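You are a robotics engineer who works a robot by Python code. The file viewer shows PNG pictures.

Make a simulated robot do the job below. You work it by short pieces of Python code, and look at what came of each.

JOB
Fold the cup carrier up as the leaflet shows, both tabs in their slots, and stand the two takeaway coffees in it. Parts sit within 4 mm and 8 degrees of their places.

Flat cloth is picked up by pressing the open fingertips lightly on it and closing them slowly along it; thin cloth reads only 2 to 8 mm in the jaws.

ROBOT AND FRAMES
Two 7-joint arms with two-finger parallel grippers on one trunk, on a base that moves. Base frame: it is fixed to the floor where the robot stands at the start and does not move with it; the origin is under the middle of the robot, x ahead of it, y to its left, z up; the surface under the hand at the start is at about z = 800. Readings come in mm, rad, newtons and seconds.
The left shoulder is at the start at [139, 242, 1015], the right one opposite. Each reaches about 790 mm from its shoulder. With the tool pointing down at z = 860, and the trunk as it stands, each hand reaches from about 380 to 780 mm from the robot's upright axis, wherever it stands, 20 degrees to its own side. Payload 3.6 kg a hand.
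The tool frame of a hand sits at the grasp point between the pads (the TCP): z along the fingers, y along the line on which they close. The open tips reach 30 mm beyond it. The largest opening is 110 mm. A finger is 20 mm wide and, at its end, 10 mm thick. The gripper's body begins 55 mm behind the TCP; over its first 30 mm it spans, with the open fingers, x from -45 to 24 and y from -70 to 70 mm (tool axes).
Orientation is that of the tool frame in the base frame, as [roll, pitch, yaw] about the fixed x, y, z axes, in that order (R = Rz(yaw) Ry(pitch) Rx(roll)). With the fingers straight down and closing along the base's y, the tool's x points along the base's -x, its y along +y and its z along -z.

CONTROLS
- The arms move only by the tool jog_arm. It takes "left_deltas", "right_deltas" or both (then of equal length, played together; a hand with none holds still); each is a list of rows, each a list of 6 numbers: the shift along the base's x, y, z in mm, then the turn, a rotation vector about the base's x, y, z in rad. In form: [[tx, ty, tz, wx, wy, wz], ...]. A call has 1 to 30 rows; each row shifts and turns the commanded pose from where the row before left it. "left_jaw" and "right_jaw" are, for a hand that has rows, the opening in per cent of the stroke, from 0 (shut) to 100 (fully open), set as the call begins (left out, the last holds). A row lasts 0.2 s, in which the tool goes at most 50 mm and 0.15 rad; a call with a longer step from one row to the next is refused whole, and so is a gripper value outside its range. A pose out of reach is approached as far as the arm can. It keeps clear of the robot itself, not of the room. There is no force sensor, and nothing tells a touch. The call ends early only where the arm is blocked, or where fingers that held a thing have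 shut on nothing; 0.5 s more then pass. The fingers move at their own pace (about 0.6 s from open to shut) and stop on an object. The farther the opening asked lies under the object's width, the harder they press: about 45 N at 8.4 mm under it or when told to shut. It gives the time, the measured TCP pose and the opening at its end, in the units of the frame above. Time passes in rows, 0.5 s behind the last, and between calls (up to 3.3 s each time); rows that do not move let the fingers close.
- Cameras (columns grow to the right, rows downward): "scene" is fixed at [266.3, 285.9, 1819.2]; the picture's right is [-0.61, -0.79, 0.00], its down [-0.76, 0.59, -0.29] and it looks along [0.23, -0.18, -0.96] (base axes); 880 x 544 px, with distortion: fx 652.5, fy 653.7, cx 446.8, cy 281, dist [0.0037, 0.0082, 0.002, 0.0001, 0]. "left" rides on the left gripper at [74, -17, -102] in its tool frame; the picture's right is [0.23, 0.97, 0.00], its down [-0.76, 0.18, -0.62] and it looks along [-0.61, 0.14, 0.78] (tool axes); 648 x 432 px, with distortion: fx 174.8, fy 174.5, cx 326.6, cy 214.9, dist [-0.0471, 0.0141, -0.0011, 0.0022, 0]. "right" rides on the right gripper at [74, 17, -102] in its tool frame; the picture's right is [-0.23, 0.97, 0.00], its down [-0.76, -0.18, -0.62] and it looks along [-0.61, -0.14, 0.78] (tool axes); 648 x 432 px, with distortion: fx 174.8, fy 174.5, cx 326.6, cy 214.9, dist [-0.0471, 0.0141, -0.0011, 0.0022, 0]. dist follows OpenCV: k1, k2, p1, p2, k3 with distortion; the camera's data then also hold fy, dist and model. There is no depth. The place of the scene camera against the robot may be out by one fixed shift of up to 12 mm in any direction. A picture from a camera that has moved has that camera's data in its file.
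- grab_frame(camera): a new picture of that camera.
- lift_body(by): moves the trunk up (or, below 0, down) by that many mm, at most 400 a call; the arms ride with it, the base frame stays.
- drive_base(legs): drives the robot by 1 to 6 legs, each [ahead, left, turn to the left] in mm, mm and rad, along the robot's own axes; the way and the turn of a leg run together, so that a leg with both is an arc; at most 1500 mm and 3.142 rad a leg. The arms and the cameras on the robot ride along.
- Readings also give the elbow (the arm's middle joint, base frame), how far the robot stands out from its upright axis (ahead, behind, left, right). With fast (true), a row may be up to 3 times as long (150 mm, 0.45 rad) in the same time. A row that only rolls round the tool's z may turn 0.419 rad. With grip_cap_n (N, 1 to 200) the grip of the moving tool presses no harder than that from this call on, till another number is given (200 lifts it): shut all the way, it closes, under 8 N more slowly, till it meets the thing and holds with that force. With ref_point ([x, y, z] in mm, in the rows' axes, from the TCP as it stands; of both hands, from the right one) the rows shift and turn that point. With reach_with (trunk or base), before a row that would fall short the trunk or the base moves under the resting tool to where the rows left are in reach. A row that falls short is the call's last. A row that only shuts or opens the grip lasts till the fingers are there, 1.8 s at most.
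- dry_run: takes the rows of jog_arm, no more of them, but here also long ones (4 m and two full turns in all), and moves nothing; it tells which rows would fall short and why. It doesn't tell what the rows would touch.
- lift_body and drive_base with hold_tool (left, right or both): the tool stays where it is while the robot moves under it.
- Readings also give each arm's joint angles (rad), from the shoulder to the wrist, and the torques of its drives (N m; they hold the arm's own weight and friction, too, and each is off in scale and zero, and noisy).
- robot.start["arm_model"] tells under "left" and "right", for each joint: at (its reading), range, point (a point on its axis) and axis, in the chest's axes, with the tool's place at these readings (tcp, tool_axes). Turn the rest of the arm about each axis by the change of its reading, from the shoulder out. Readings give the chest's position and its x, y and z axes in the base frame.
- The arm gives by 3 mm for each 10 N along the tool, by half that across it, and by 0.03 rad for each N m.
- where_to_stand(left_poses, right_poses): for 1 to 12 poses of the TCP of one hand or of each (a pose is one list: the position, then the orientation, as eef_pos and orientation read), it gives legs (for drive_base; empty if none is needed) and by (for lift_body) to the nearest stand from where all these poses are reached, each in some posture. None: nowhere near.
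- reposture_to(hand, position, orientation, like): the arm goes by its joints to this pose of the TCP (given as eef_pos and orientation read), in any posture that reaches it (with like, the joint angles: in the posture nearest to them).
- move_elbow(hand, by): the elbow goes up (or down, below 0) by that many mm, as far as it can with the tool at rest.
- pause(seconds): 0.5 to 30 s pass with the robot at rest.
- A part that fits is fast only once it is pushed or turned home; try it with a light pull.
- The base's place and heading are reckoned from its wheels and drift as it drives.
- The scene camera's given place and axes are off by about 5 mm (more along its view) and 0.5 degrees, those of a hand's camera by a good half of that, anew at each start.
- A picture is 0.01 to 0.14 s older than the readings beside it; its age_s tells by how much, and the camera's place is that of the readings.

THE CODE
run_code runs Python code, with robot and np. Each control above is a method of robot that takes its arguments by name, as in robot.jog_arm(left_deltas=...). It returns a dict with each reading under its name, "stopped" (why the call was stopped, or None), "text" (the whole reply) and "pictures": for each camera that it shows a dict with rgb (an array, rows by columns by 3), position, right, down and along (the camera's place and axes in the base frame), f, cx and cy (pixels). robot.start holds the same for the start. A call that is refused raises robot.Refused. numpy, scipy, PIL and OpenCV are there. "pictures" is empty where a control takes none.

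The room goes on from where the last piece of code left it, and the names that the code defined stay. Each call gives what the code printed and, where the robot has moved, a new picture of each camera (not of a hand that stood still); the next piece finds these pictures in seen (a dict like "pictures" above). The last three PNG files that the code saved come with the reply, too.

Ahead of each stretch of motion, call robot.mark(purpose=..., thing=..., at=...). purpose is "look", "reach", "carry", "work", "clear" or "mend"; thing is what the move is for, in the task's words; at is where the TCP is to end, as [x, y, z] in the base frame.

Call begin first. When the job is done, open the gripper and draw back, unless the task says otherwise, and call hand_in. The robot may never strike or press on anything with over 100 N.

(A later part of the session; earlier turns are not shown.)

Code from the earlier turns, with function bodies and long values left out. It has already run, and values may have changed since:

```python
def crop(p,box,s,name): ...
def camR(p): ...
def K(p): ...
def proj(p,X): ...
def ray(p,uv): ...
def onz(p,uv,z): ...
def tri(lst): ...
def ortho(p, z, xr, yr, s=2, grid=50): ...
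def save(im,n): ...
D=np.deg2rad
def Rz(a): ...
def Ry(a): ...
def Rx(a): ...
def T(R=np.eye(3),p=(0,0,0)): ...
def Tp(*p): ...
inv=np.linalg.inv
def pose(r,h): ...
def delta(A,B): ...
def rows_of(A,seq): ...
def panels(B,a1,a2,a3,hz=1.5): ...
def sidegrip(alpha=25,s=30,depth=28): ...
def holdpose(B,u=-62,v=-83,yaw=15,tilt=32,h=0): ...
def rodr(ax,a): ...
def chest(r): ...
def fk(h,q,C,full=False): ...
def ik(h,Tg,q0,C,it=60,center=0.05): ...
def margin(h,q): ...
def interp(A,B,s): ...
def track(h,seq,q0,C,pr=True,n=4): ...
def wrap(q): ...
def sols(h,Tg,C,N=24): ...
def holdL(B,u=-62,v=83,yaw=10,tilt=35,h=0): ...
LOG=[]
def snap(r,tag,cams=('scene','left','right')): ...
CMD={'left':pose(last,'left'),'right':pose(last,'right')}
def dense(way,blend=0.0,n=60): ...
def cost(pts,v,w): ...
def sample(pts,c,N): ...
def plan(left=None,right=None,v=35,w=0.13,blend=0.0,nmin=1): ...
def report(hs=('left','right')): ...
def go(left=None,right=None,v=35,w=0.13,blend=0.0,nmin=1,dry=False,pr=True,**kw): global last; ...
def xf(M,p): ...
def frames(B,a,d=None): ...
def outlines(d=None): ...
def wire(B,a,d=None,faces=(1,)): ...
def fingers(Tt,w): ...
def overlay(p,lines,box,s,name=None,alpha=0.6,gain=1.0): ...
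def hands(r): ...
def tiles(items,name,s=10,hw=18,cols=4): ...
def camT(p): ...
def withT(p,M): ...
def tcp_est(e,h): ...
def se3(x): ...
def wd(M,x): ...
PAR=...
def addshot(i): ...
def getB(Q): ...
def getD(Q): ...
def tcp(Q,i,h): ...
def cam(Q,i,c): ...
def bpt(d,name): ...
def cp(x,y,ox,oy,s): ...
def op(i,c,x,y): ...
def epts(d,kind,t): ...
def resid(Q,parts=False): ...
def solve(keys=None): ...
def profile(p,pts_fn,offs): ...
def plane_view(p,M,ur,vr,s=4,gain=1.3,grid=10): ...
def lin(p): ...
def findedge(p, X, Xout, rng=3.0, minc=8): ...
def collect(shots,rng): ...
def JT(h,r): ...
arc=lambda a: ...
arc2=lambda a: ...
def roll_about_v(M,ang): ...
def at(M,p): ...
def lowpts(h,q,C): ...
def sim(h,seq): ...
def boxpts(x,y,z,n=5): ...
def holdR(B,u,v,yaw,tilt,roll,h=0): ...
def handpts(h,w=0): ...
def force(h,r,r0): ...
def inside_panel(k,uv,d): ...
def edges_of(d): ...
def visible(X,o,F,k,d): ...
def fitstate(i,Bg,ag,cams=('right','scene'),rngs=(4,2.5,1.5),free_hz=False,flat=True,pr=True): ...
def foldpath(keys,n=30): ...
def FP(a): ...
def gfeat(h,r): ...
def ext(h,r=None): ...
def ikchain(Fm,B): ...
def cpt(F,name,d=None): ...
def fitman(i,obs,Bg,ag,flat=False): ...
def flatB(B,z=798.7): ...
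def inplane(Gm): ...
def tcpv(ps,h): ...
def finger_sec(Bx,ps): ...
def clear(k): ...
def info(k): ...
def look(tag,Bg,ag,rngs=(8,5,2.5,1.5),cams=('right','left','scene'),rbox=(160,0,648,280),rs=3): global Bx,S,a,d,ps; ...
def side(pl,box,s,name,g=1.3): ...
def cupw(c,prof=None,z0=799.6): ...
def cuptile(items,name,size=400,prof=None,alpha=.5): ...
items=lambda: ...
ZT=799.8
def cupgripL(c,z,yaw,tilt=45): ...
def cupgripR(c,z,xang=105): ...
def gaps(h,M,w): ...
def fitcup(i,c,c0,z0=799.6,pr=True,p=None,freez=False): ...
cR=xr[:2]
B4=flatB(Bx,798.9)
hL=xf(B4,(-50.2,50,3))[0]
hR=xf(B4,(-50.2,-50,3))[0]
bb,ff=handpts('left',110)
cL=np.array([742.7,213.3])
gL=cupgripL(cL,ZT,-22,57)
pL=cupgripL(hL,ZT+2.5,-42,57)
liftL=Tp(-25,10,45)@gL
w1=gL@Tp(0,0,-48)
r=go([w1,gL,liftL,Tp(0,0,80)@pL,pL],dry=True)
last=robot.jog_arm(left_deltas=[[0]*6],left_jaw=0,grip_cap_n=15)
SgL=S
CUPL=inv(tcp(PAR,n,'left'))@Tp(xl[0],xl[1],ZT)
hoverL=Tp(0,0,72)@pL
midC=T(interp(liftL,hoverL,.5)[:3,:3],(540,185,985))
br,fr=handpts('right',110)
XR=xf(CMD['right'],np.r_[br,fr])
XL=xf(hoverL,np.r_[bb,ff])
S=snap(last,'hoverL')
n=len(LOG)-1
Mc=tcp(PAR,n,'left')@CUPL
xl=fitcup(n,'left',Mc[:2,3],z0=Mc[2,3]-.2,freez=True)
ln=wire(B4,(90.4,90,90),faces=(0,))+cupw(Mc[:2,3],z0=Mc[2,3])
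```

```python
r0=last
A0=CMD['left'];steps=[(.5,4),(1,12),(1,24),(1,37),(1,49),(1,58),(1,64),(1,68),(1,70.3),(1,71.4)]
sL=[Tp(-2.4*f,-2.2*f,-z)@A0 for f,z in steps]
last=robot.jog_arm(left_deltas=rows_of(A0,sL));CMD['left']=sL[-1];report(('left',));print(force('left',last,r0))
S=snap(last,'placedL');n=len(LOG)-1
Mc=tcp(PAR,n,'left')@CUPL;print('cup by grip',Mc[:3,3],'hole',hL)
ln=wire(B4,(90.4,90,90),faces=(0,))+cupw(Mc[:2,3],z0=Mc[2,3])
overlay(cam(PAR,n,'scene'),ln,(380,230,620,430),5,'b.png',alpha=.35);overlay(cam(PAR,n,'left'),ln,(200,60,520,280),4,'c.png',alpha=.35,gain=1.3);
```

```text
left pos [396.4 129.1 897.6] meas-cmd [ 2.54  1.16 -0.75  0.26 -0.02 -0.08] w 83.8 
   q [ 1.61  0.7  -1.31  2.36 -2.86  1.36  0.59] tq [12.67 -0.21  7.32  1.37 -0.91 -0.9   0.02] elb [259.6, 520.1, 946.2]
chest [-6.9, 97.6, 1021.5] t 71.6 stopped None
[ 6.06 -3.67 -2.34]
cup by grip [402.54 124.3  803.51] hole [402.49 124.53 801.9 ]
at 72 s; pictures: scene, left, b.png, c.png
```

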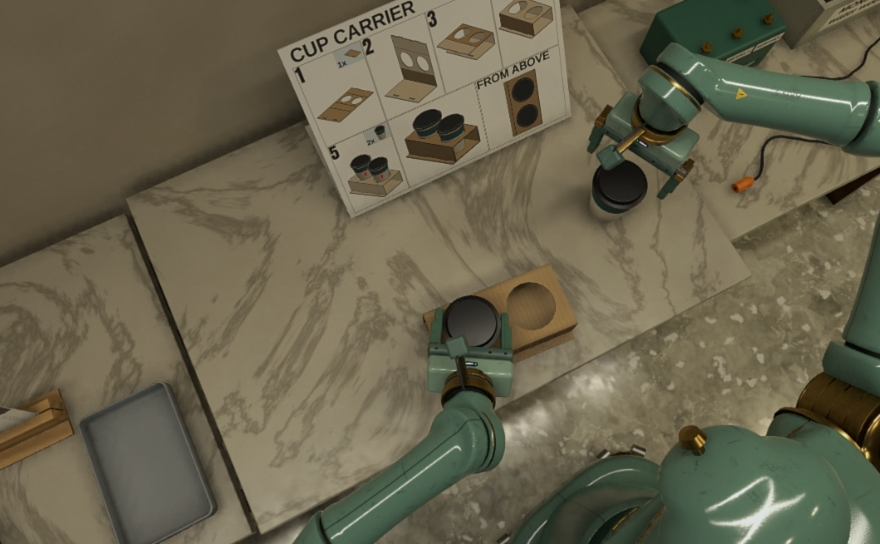

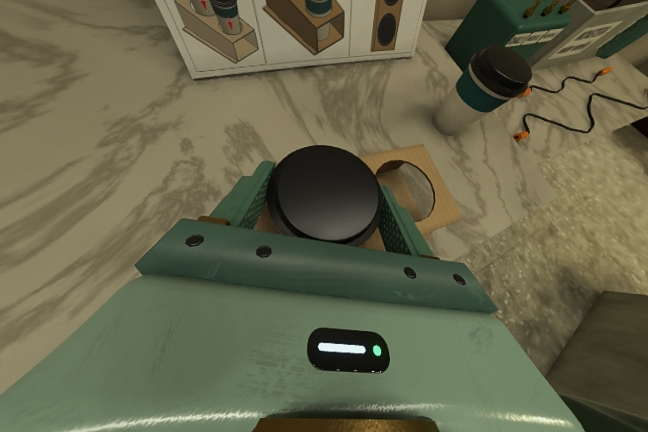

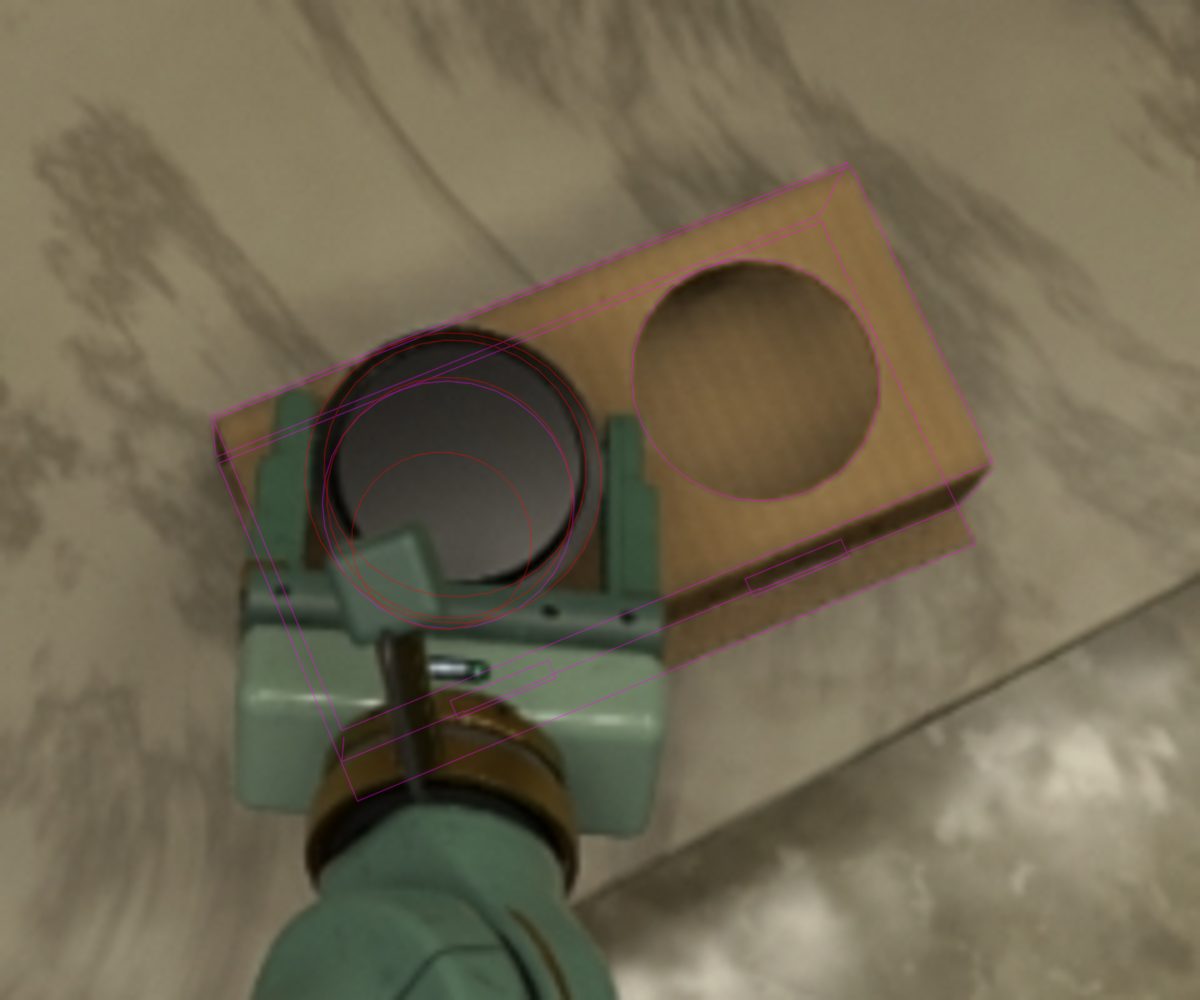

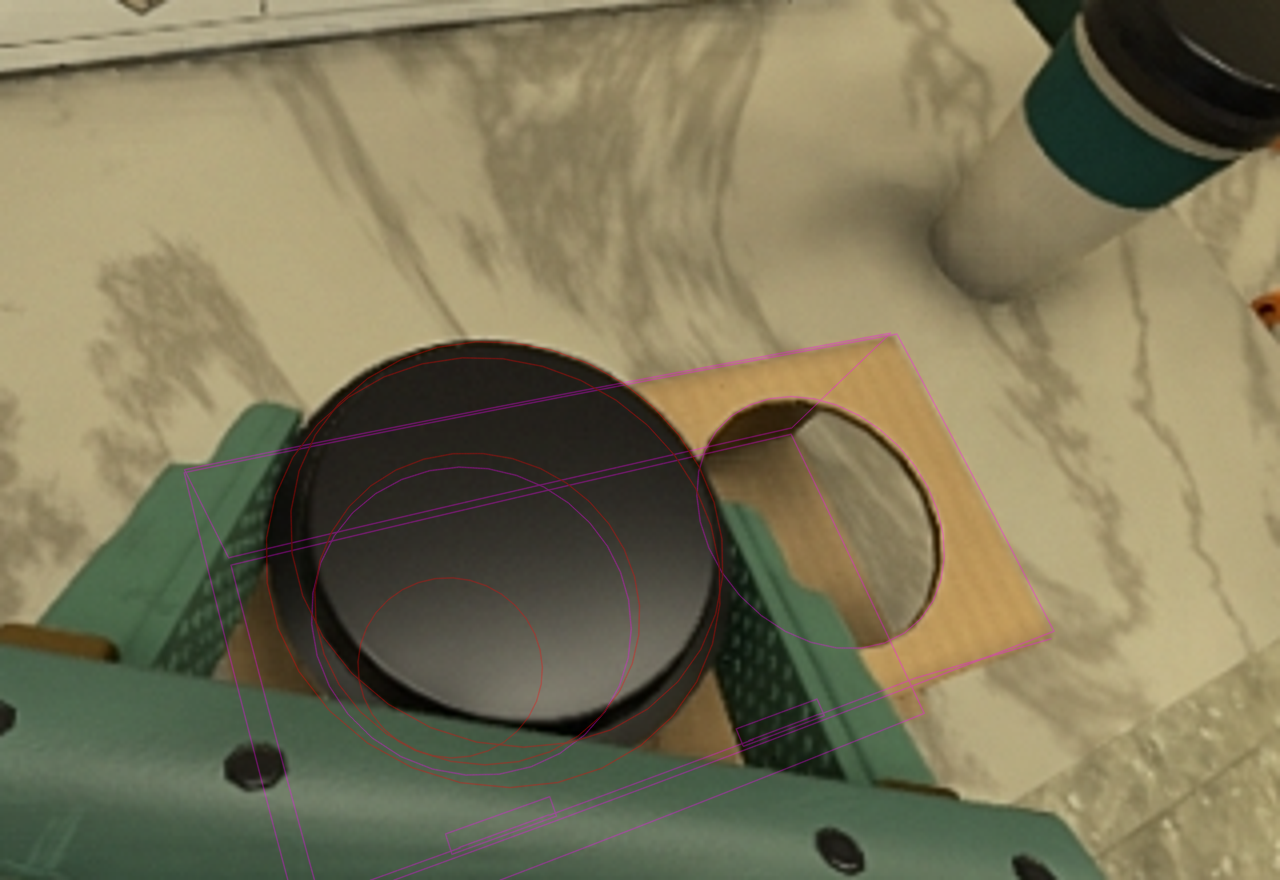

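```python
xr=fitcup(n,'right',cR);fitcup(n,'scene',cR);cR=xr[:2]
offR=np.mean([delta(CMD['right'],tcp(PAR,i,'right'))[:3] for i in(26,30,n)],0);print(offR);CMD['right']=Tp(*offR)@CMD['right']
gR=cupgripR(cR,ZT)
upL=Tp(0,0,30)@CMD['left']@Tp(0,0,-30)
parkL=T(cupgripL(hL,0,-85,57)[:3,:3],(405,275,945))
for M in dense([upL,parkL],0,6):
    X=xf(M,np.r_[bb,ff]);print(np.linalg.norm(np.c_[np.maximum(np.hypot(*(X[:,:2]-hL[:2]).T)-43,0),np.maximum(X[:,2]-903,0)],axis=1).min().round(),end=' ')
r=go([upL,parkL],[gR],dry=True)
if 'every row' in r['text']:
    robot.mark(purpose='clear',thing='takeaway coffee',at=parkL[:3,3].tolist())
    A0=CMD['left'];sL=[A0,A0]+[interp(A0,upL,s) for s in(.15,.5,1)]
    last=robot.jog_arm(left_deltas=rows_of(A0,sL),left_jaw=97);CMD['left']=upL;report(('left',))
    if not last['stopped']:
        robot.mark(purpose='reach',thing='takeaway coffee',at=gR[:3,3].tolist())
        go([parkL],[gR],v=25)
        S=snap(last,'atcupR');n=len(LOG)-1
        cuptile([(n,'right',cR),(n,'scene',cR)],'a.png')
        ln=wire(B4,(90.4,90,90),faces=(0,))+cupw(hL,z0=802)
        overlay(cam(PAR,n,'left'),ln,(200,0,480,240),4.5,'c.png',alpha=.35,gain=1.3)
        xr=fitcup(n,'right',cR);print('rim centre in tool',xf(inv(tcp(PAR,n,'right')),(xr[0],xr[1],ZT+90)))
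```

```text
33 right [ 435.14 -195.5     0.  ] n 84 med 0.24
33 scene [ 436.02 -193.76   -0.  ] n 71 med 0.24
[1.91 0.54 0.89]
17.0 17.0 19.0 37.0 59.0 83.0 9 every row is in reach
left pos [377.7 147.1 942.4] meas-cmd [ 2.54  2.32 -2.29  0.26 -0.02 -0.08] w 106.6 
   q [ 1.7   0.76 -1.22  2.44 -2.73  1.44  0.57] tq [11.32  0.08  6.34 -0.24 -0.58 -0.61 -0.04] elb [256.3, 534.5, 976.6]
chest [-6.9, 97.6, 1021.5] t 73.3 stopped None
rows 8
left pos [405.5 276.1 944.7] meas-cmd [ 0.5   1.1  -0.3  -0.33 -0.26 -0.12] w 106.6 
   q [ 1.57  1.12 -1.04  1.93 -1.3   1.26 -1.16] tq [11.08  2.28  7.06  0.6   0.45 -0.39  0.02] elb [171.6, 607.0, 975.1]
right pos [ 434.1 -196.3  898.4] meas-cmd [-1.04 -0.8   0.6  -0.02  0.09 -0.09] w 110.0 
   q [ 2.48  0.88 -2.11  1.75 -1.77  1.72 -1.61] tq [16.79 -2.09  8.55 -4.86 -0.15  0.02 -0.06] elb [207.1, -368.8, 1116.0]
chest [-6.4, 98.3, 1020.6] t 75.9 stopped None
34 right [ 436.07 -194.99   -0.  ] n 78 med 0.53
rim centre in tool [[0.42 1.26 8.36]]
at 76 s; pictures: scene, right, left, a.png, c.png
```

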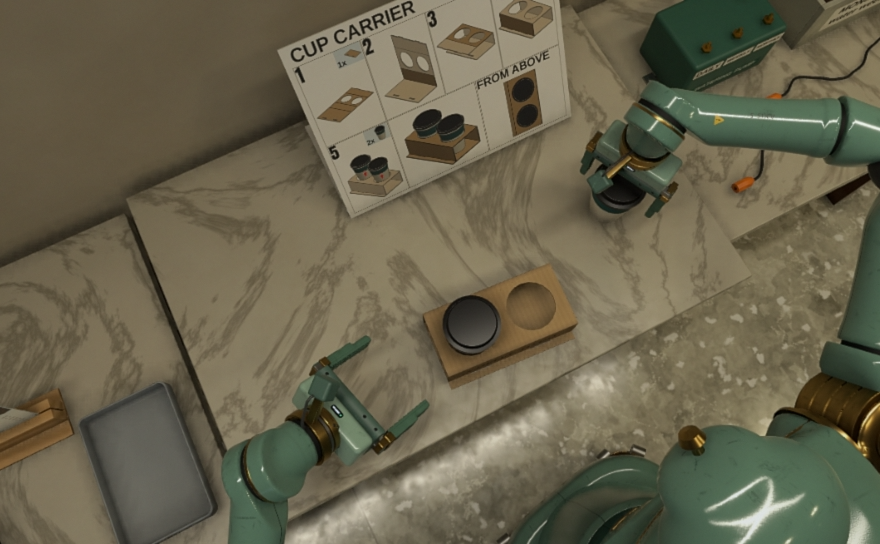

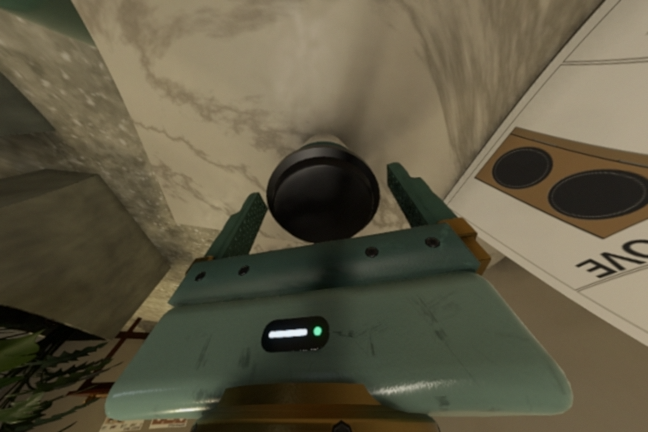

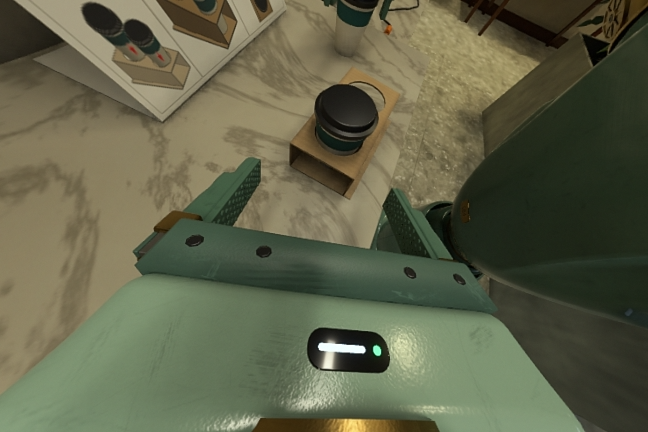

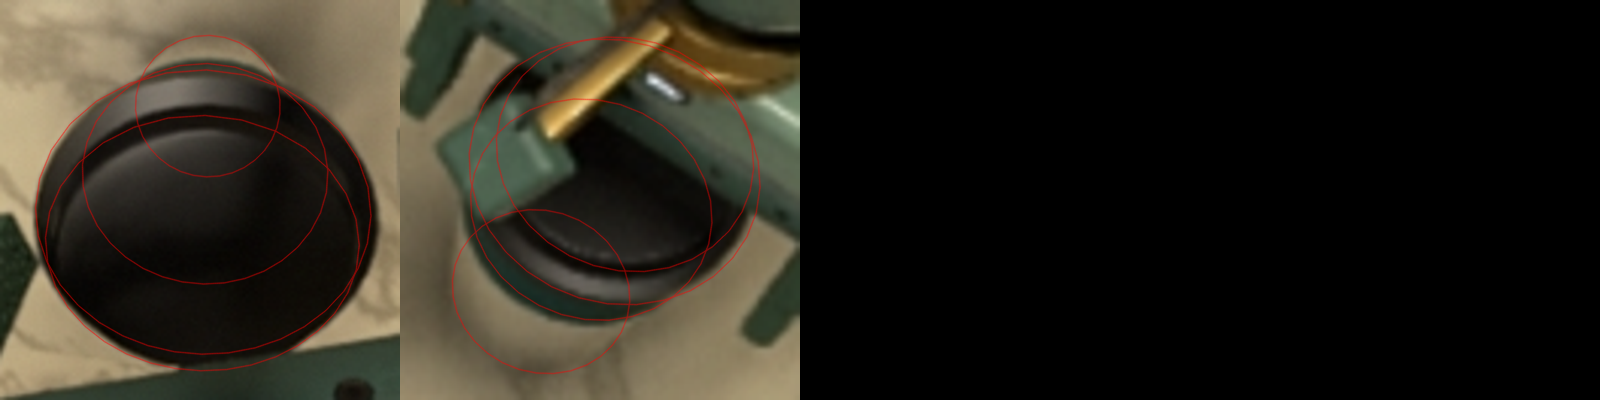

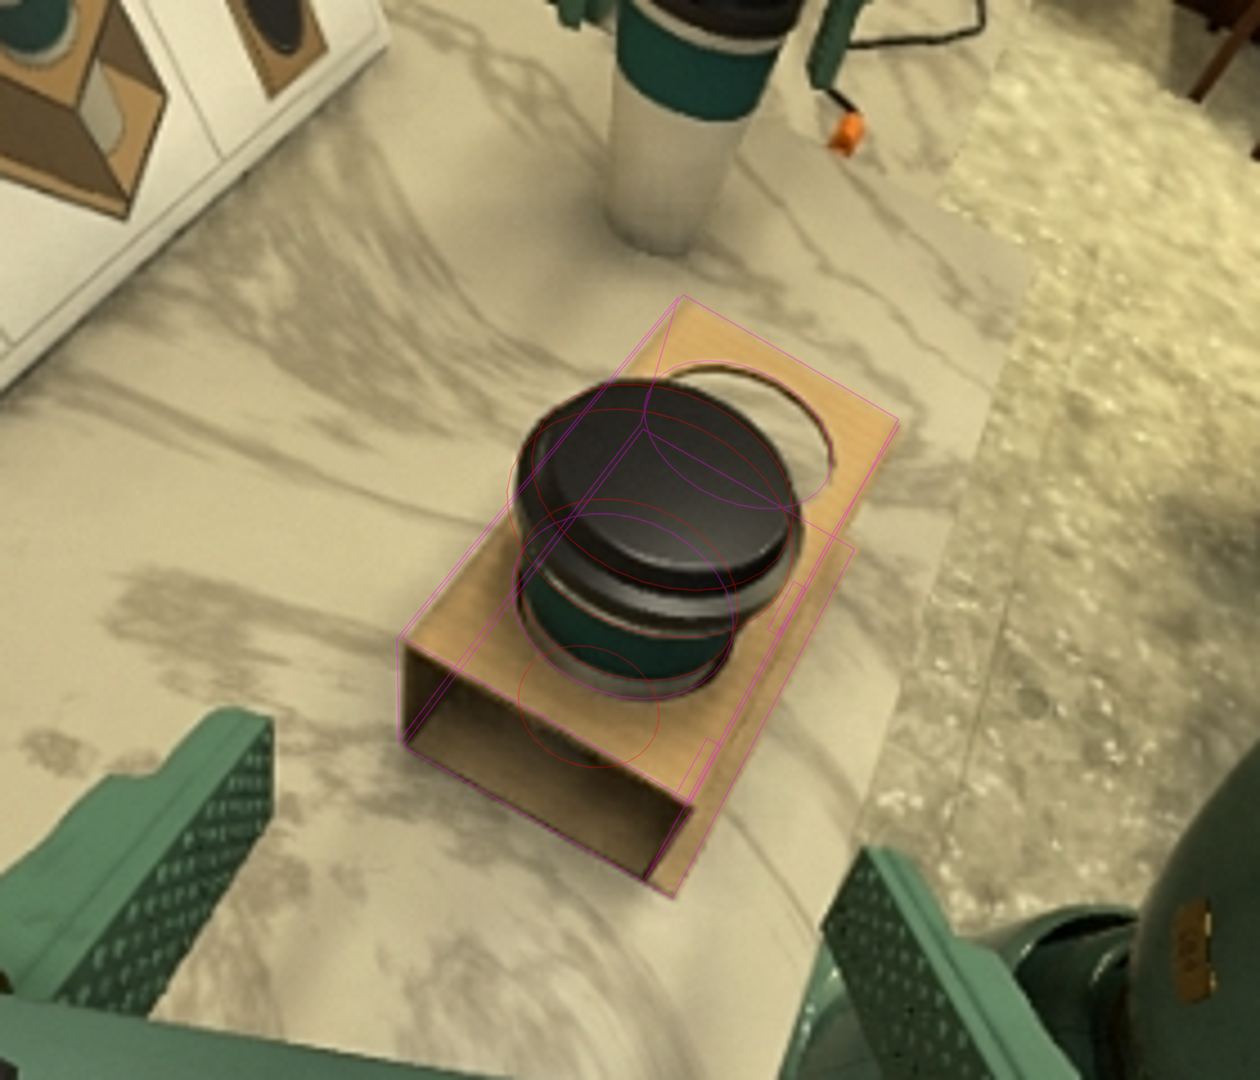

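```python
last=robot.jog_arm(right_deltas=[[0]*6],right_jaw=0,grip_cap_n=15);report(('right',))
S=snap(last,'gripR');n=len(LOG)-1;SgR=S
xr=fitcup(n,'right',cR);CUPR=inv(tcp(PAR,n,'right'))@Tp(xr[0],xr[1],ZT);print(xf(CUPR,(0,0,90)))
pR=cupgripR(hR,ZT+2.5,100);hoverR=Tp(0,0,74)@pR
liftR=Tp(-5,25,85)@gR
print([np.round(xf(inv(B4)@M@CUPR,(0,0,0))[0]).tolist() for M in dense([gR,liftR,hoverR],.4,4)])
if 80<last['right_gripper_width']<87:
    robot.mark(purpose='carry',thing='takeaway coffee',at=pR[:3,3].tolist())
    go(right=[liftR,hoverR],blend=.4,v=24)
    S=snap(last,'hoverR');n=len(LOG)-1
    Mc=tcp(PAR,n,'right')@CUPR;print('cup by grip',Mc[:3,3],'hole',hR)
    ln=wire(B4,(90.4,90,90),faces=(0,))+cupw(Mc[:2,3],z0=Mc[2,3])+cupw(hL,z0=802)
    overlay(cam(PAR,n,'right'),ln,(200,0,460,260),4,'b.png',alpha=.35,gain=1.3);overlay(cam(PAR,n,'left'),ln,(240,0,480,220),4.5,'c.png',alpha=.35,gain=1.3)
    side([SgR['right'],S['right']],(220,100,440,270),3.6,'a.png')
    fitcup(n,'right',hL,z0=802);fitcup(n-1,'scene',hL,z0=802);fitcup(n-1,'left',hL,z0=802)
```

```text
right pos [ 433.  -195.1  898.4] meas-cmd [-2.14  0.4   0.6   0.24  0.22 -0.15] w 83.8 
   q [ 2.48  0.88 -2.11  1.74 -1.76  1.72 -1.62] tq [15.37 -2.65  7.93 -4.64  0.11  0.05 -0.08] elb [205.9, -367.7, 1117.9]
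chest [-6.4, 98.4, 1020.6] t 78.1 stopped None
35 right [ 433.4  -194.26   -0.  ] n 62 med 0.53
[[0.89 0.25 8.43]]
[[66.0, -249.0, 0.0], [64.0, -245.0, 17.0], [62.0, -240.0, 34.0], [60.0, -236.0, 51.0], [52.0, -223.0, 70.0], [37.0, -196.0, 80.0], [13.0, -156.0, 82.0], [-8.0, -120.0, 80.0], [-29.0, -85.0, 79.0], [-50.0, -49.0, 77.0]]
rows 14
left pos [405.7 276.1 944.6] meas-cmd [ 0.7   1.1  -0.4  -0.33 -0.26 -0.12] w 106.6 
   q [ 1.57  1.12 -1.04  1.93 -1.3   1.26 -1.16] tq [10.54  2.71  7.08  0.45  0.48 -0.4  -0.01] elb [171.4, 606.8, 973.8]
right pos [375.1  29.6 974.9] meas-cmd [-0.84  1.48  0.6   0.18 -0.   -0.02] w 83.8 
   q [ 2.51  0.4  -1.82  1.76 -1.59  1.78 -1.03] tq [17.28  1.54  8.92 -6.24 -0.18 -0.1  -0.11] elb [262.7, -238.2, 1173.9]
chest [-6.0, 98.5, 1020.2] t 81.3 stopped None
cup by grip [376.    29.95 876.36] hole [375.94  28.12 801.9 ]
36 right [402.68 123.52   0.  ] n 39 med 0.24
35 scene [402.54 122.09  -0.  ] n 44 med 0.13
35 left [401.23 122.05  -0.  ] n 64 med 0.25
at 81 s; pictures: scene, right, b.png, c.png, a.png
```

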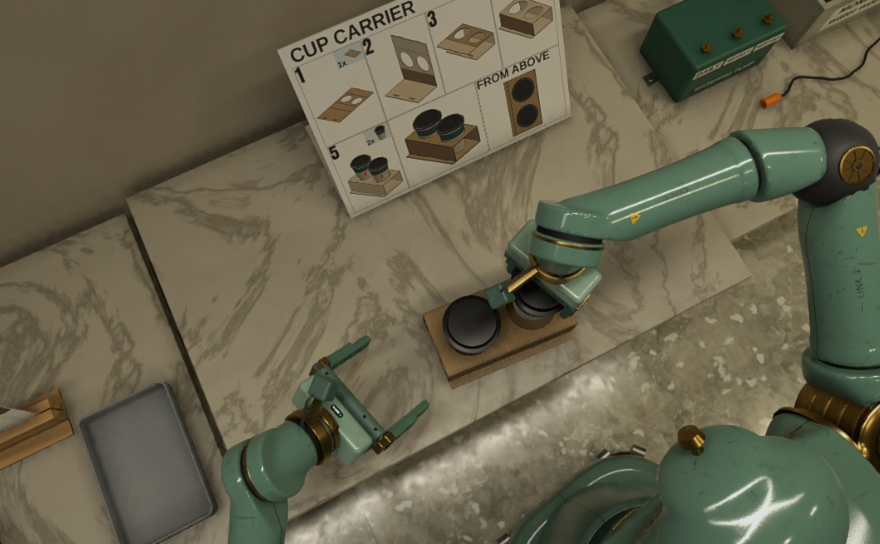

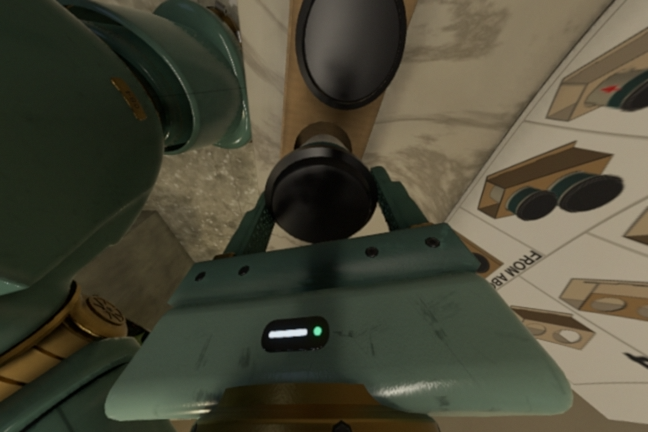

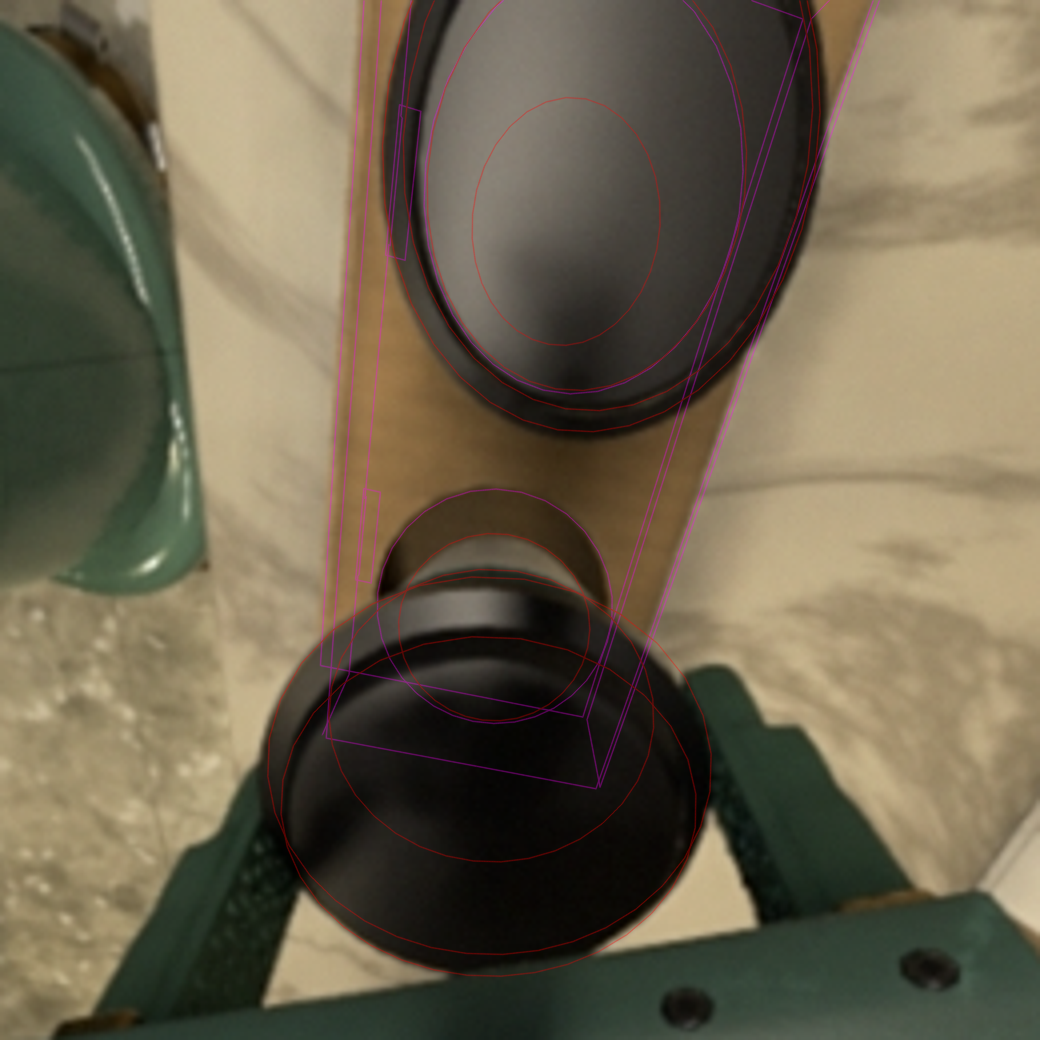

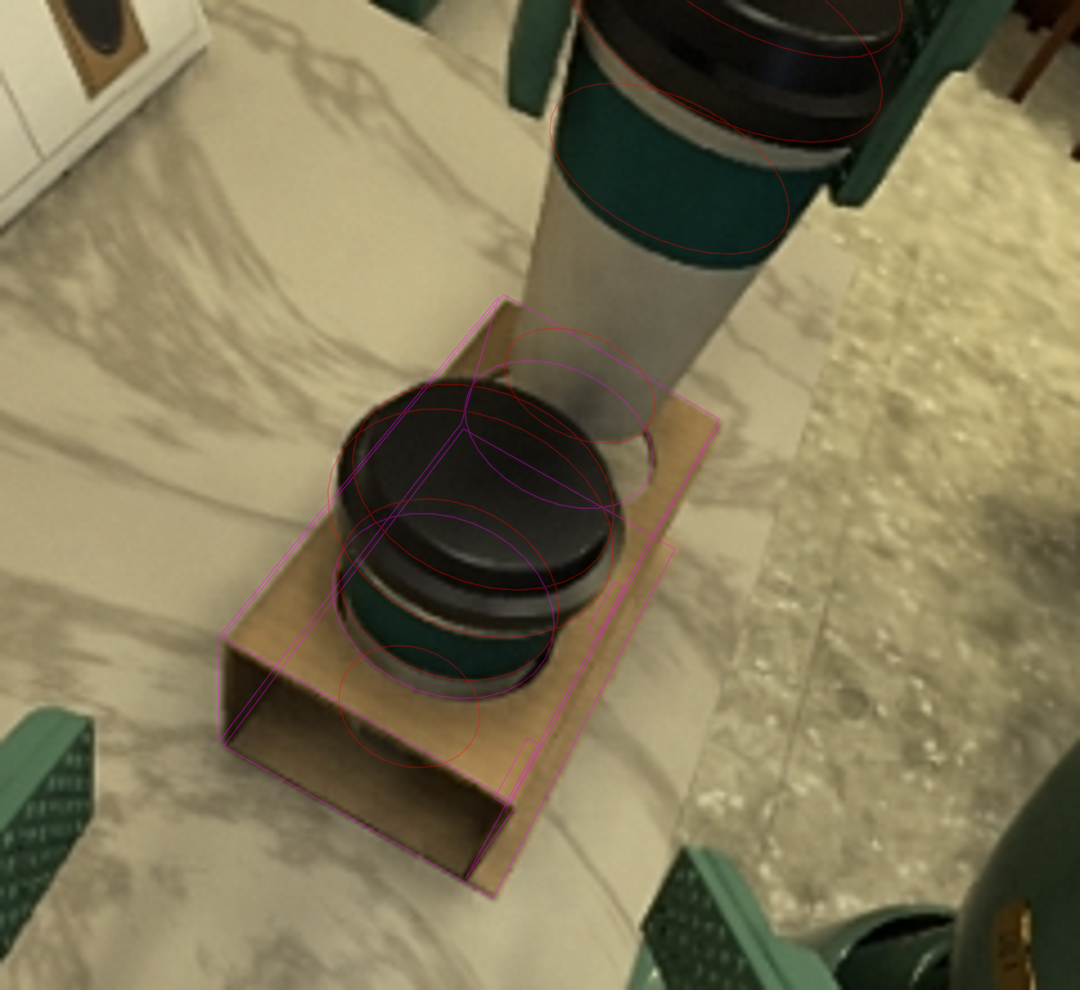

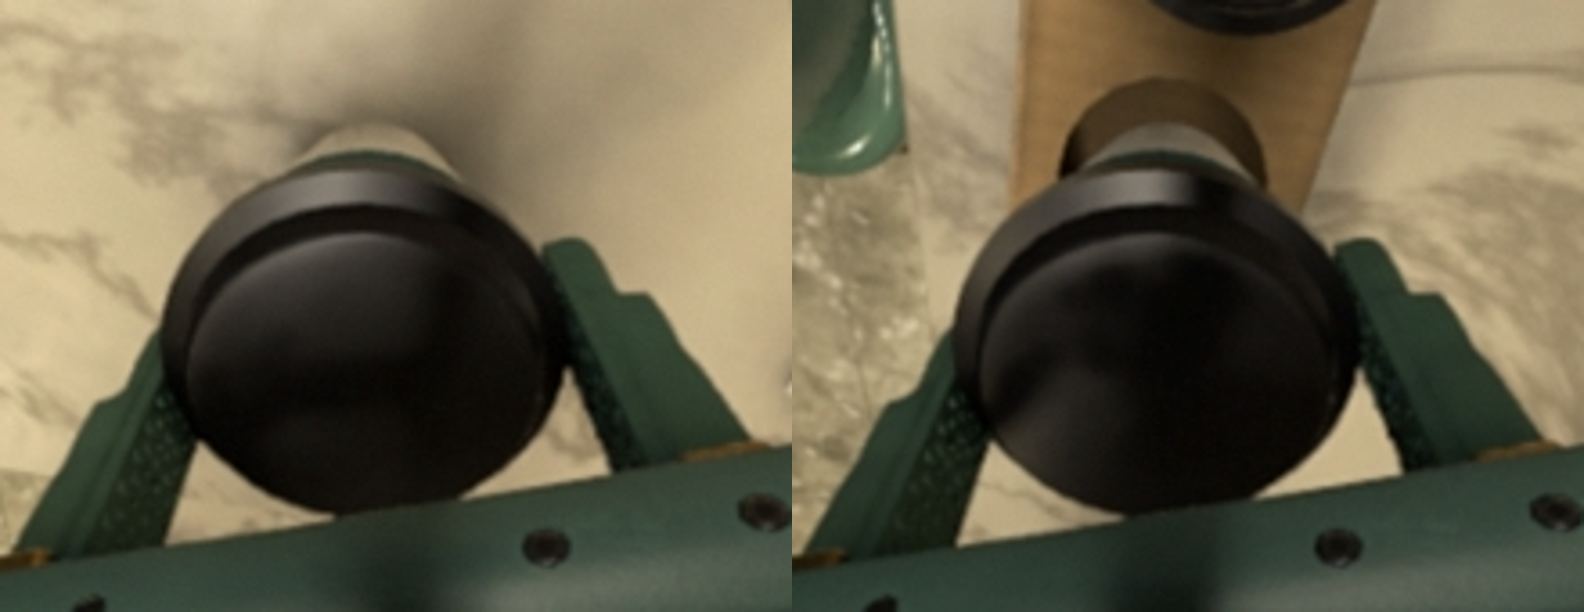

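```python
r0=last
A0=CMD['right'];steps=[(.5,4),(1,13),(1,26),(1,40),(1,52),(1,61.5),(1,67.5),(1,71.5),(1,73.6),(1,74.7)]
sR=[Tp(0.0,-1.7*f,-z)@A0 for f,z in steps]
last=robot.jog_arm(right_deltas=rows_of(A0,sR));CMD['right']=sR[-1];report(('right',));print(force('right',last,r0))
S=snap(last,'placedR');n=len(LOG)-1
Mc=tcp(PAR,n,'right')@CUPR;print('cup by grip',Mc[:3,3],'hole',hR)
ln=wire(B4,(90.4,90,90),faces=(0,))+cupw(hR,z0=802)+cupw(hL,z0=802)
overlay(cam(PAR,n,'right'),ln,(200,0,460,260),4,'b.png',alpha=.35,gain=1.3);overlay(cam(PAR,n,'left'),ln,(240,0,480,220),4.5,'c.png',alpha=.35,gain=1.3);
```

```text
right pos [375.6  25.9 901.1] meas-cmd [-0.34 -0.52  1.5   0.29  0.02  0.1 ] w 83.8 
   q [ 2.37  0.41 -1.87  1.86 -1.68  1.63 -0.9 ] tq [16.41  0.37  7.87 -5.42 -0.43 -0.33 -0.03] elb [284.0, -243.9, 1136.4]
chest [-6.3, 98.4, 1020.3] t 83.5 stopped None
[ 0.33 -1.5   3.68]
cup by grip [375.99  26.88 803.1 ] hole [375.94  28.12 801.9 ]
at 84 s; pictures: scene, right, b.png, c.png
```

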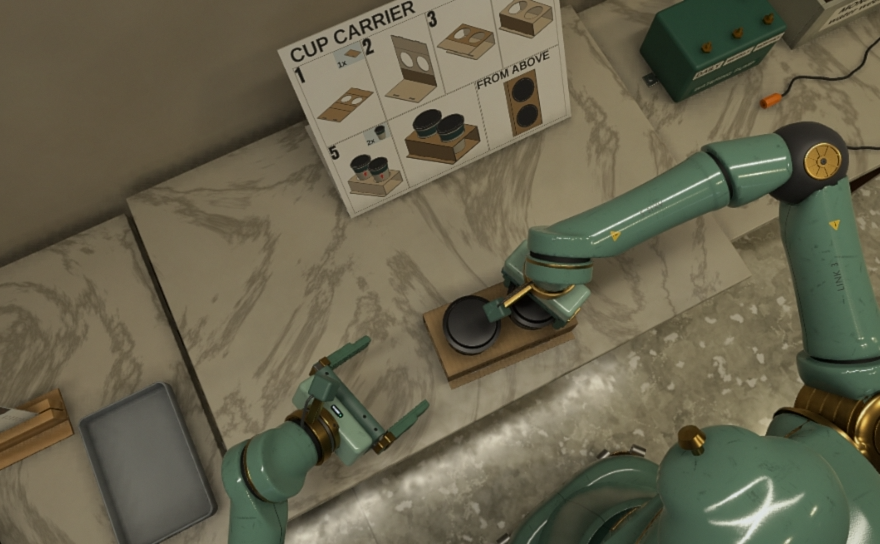

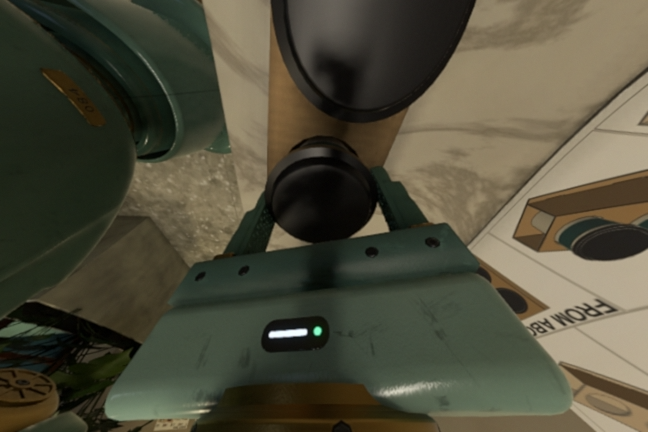

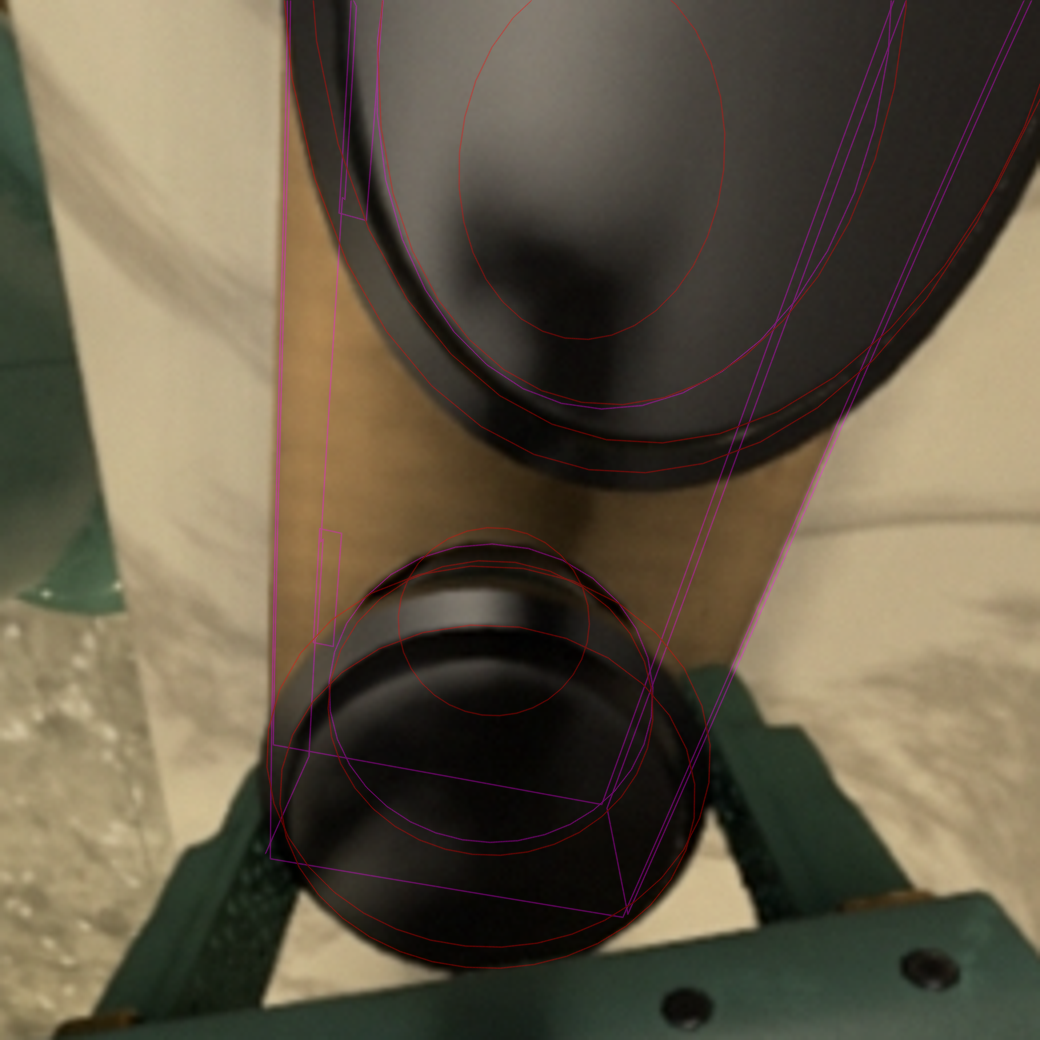

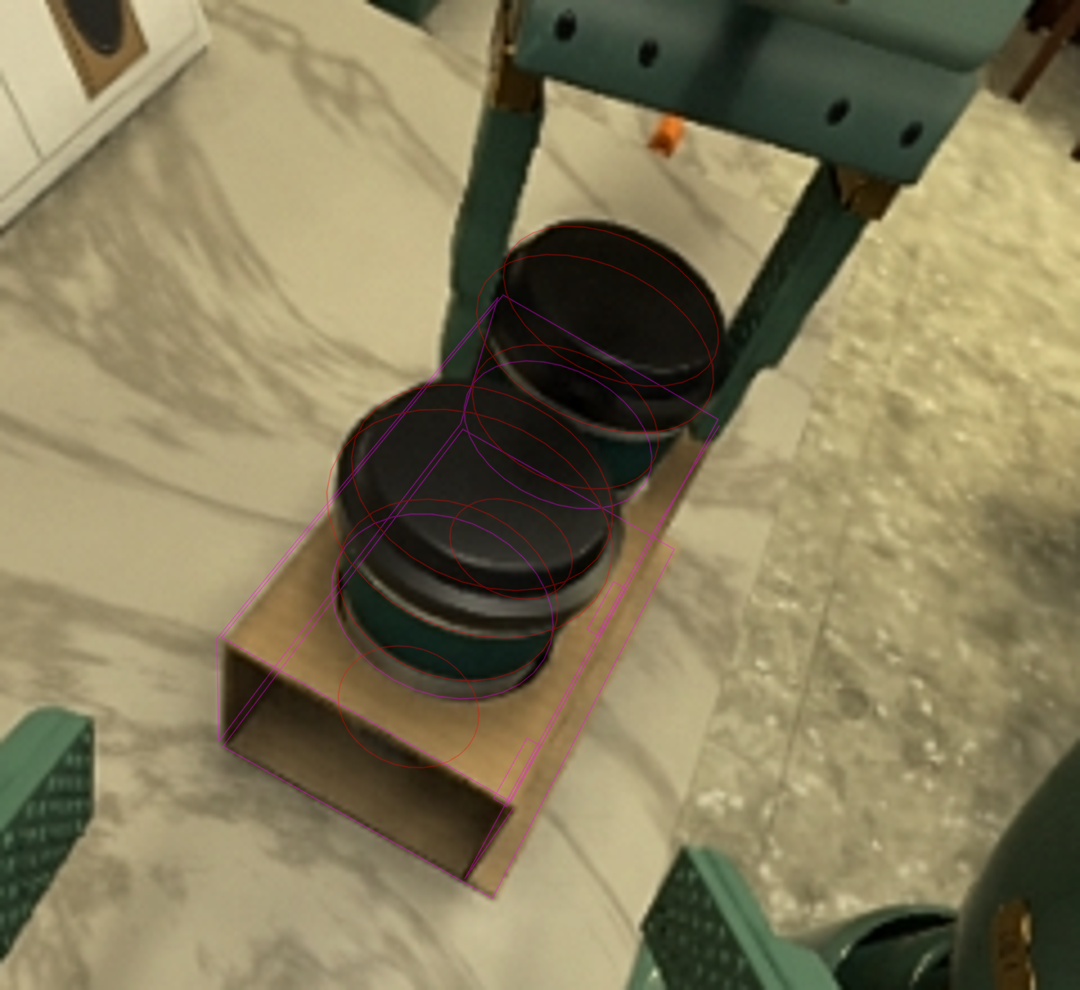

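```python
upR=Tp(0,0,75)@CMD['right'];parkR=T(rodr(B4[:3,0],D(25))@upR[:3,:3],(360,-125,1000))
r=go(right=[upR,parkR],blend=.3,v=30,dry=True)
if 'every row' in r['text']:
    robot.mark(purpose='clear',thing='takeaway coffee',at=parkR[:3,3].tolist())
    Sq,N=plan(right=[upR,parkR],blend=.3,v=30)
    last=robot.jog_arm(right_deltas=[[0]*6,[0]*6]+rows_of(CMD['right'],Sq['right']),right_jaw=100);CMD['right']=parkR;report()
    S=snap(last,'final');n=len(LOG)-1
    Bx,a,d,ps=fitstate(n,B4,(90.4,90,90),cams=('right','left','scene'),rngs=(2,1.5))
    print('tab',xf(frames(np.eye(4),a)[3],(55.6,0,0)))
    for nm,c0,cs in(('L',hL,('scene','left')),('R',hR,('scene','right'))):
        for c in cs:
            x=fitcup(n,c,c0,z0=802,p=ps[c],pr=False,freez=c!='scene');print(nm,c,xf(inv(Bx),(x[0],x[1],802))[0][:2],'dz',x[2].round(1))
    crop(S['scene'],(390,230,620,410),5,'a.png');overlay(ps['right'],wire(Bx,a,faces=(0,)),(200,0,460,220),4,'b.png',alpha=.15,gain=1.3);overlay(ps['left'],wire(Bx,a,faces=(0,)),(240,0,480,220),4.5,'c.png',alpha=.15,gain=1.3)
```

```text
9 every row is in reach
left pos [405.6 276.3 944.5] meas-cmd [ 0.6   1.3  -0.5  -0.33 -0.26 -0.01] w 106.6 
   q [ 1.57  1.12 -1.04  1.93 -1.3   1.26 -1.16] tq [11.29  2.09  7.08  0.44  0.46 -0.35  0.  ] elb [169.4, 609.7, 973.9]
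right pos [ 359.1 -127.5 1000.1] meas-cmd [-0.9  -2.5   0.1  -0.14 -0.09 -0.29] w 109.5 
   q [ 2.51  1.12 -1.75  2.04 -1.51  1.64 -1.3 ] tq [11.56 -2.71  8.52 -4.85  0.06 -0.34 -0.1 ] elb [146.6, -411.5, 1103.1]
chest [-5.9, 97.7, 1021.3] t 86.4 stopped None
dB [-0.03  0.38  0.1   0.18 -0.04  0.01] ang [90.75 89.1  90.71] +- [0.24 0.43 0.4 ] hz 1.75 cam [  0.3    0.49 -13.9    0.79  -0.04   0.03   0.31  -0.96  -5.22  -0.77   0.09   0.02] n 572 med 0.21
tab [[-99.87   0.     1.3 ]]
L scene [-49.45  47.08] dz -0.0
L left [-50.26  45.07] dz -1.3
R scene [-49.44 -51.95] dz 0.0
R right [-50.06 -47.08] dz -11.7
at 86 s; pictures: scene, right, a.png, b.png, c.png
```

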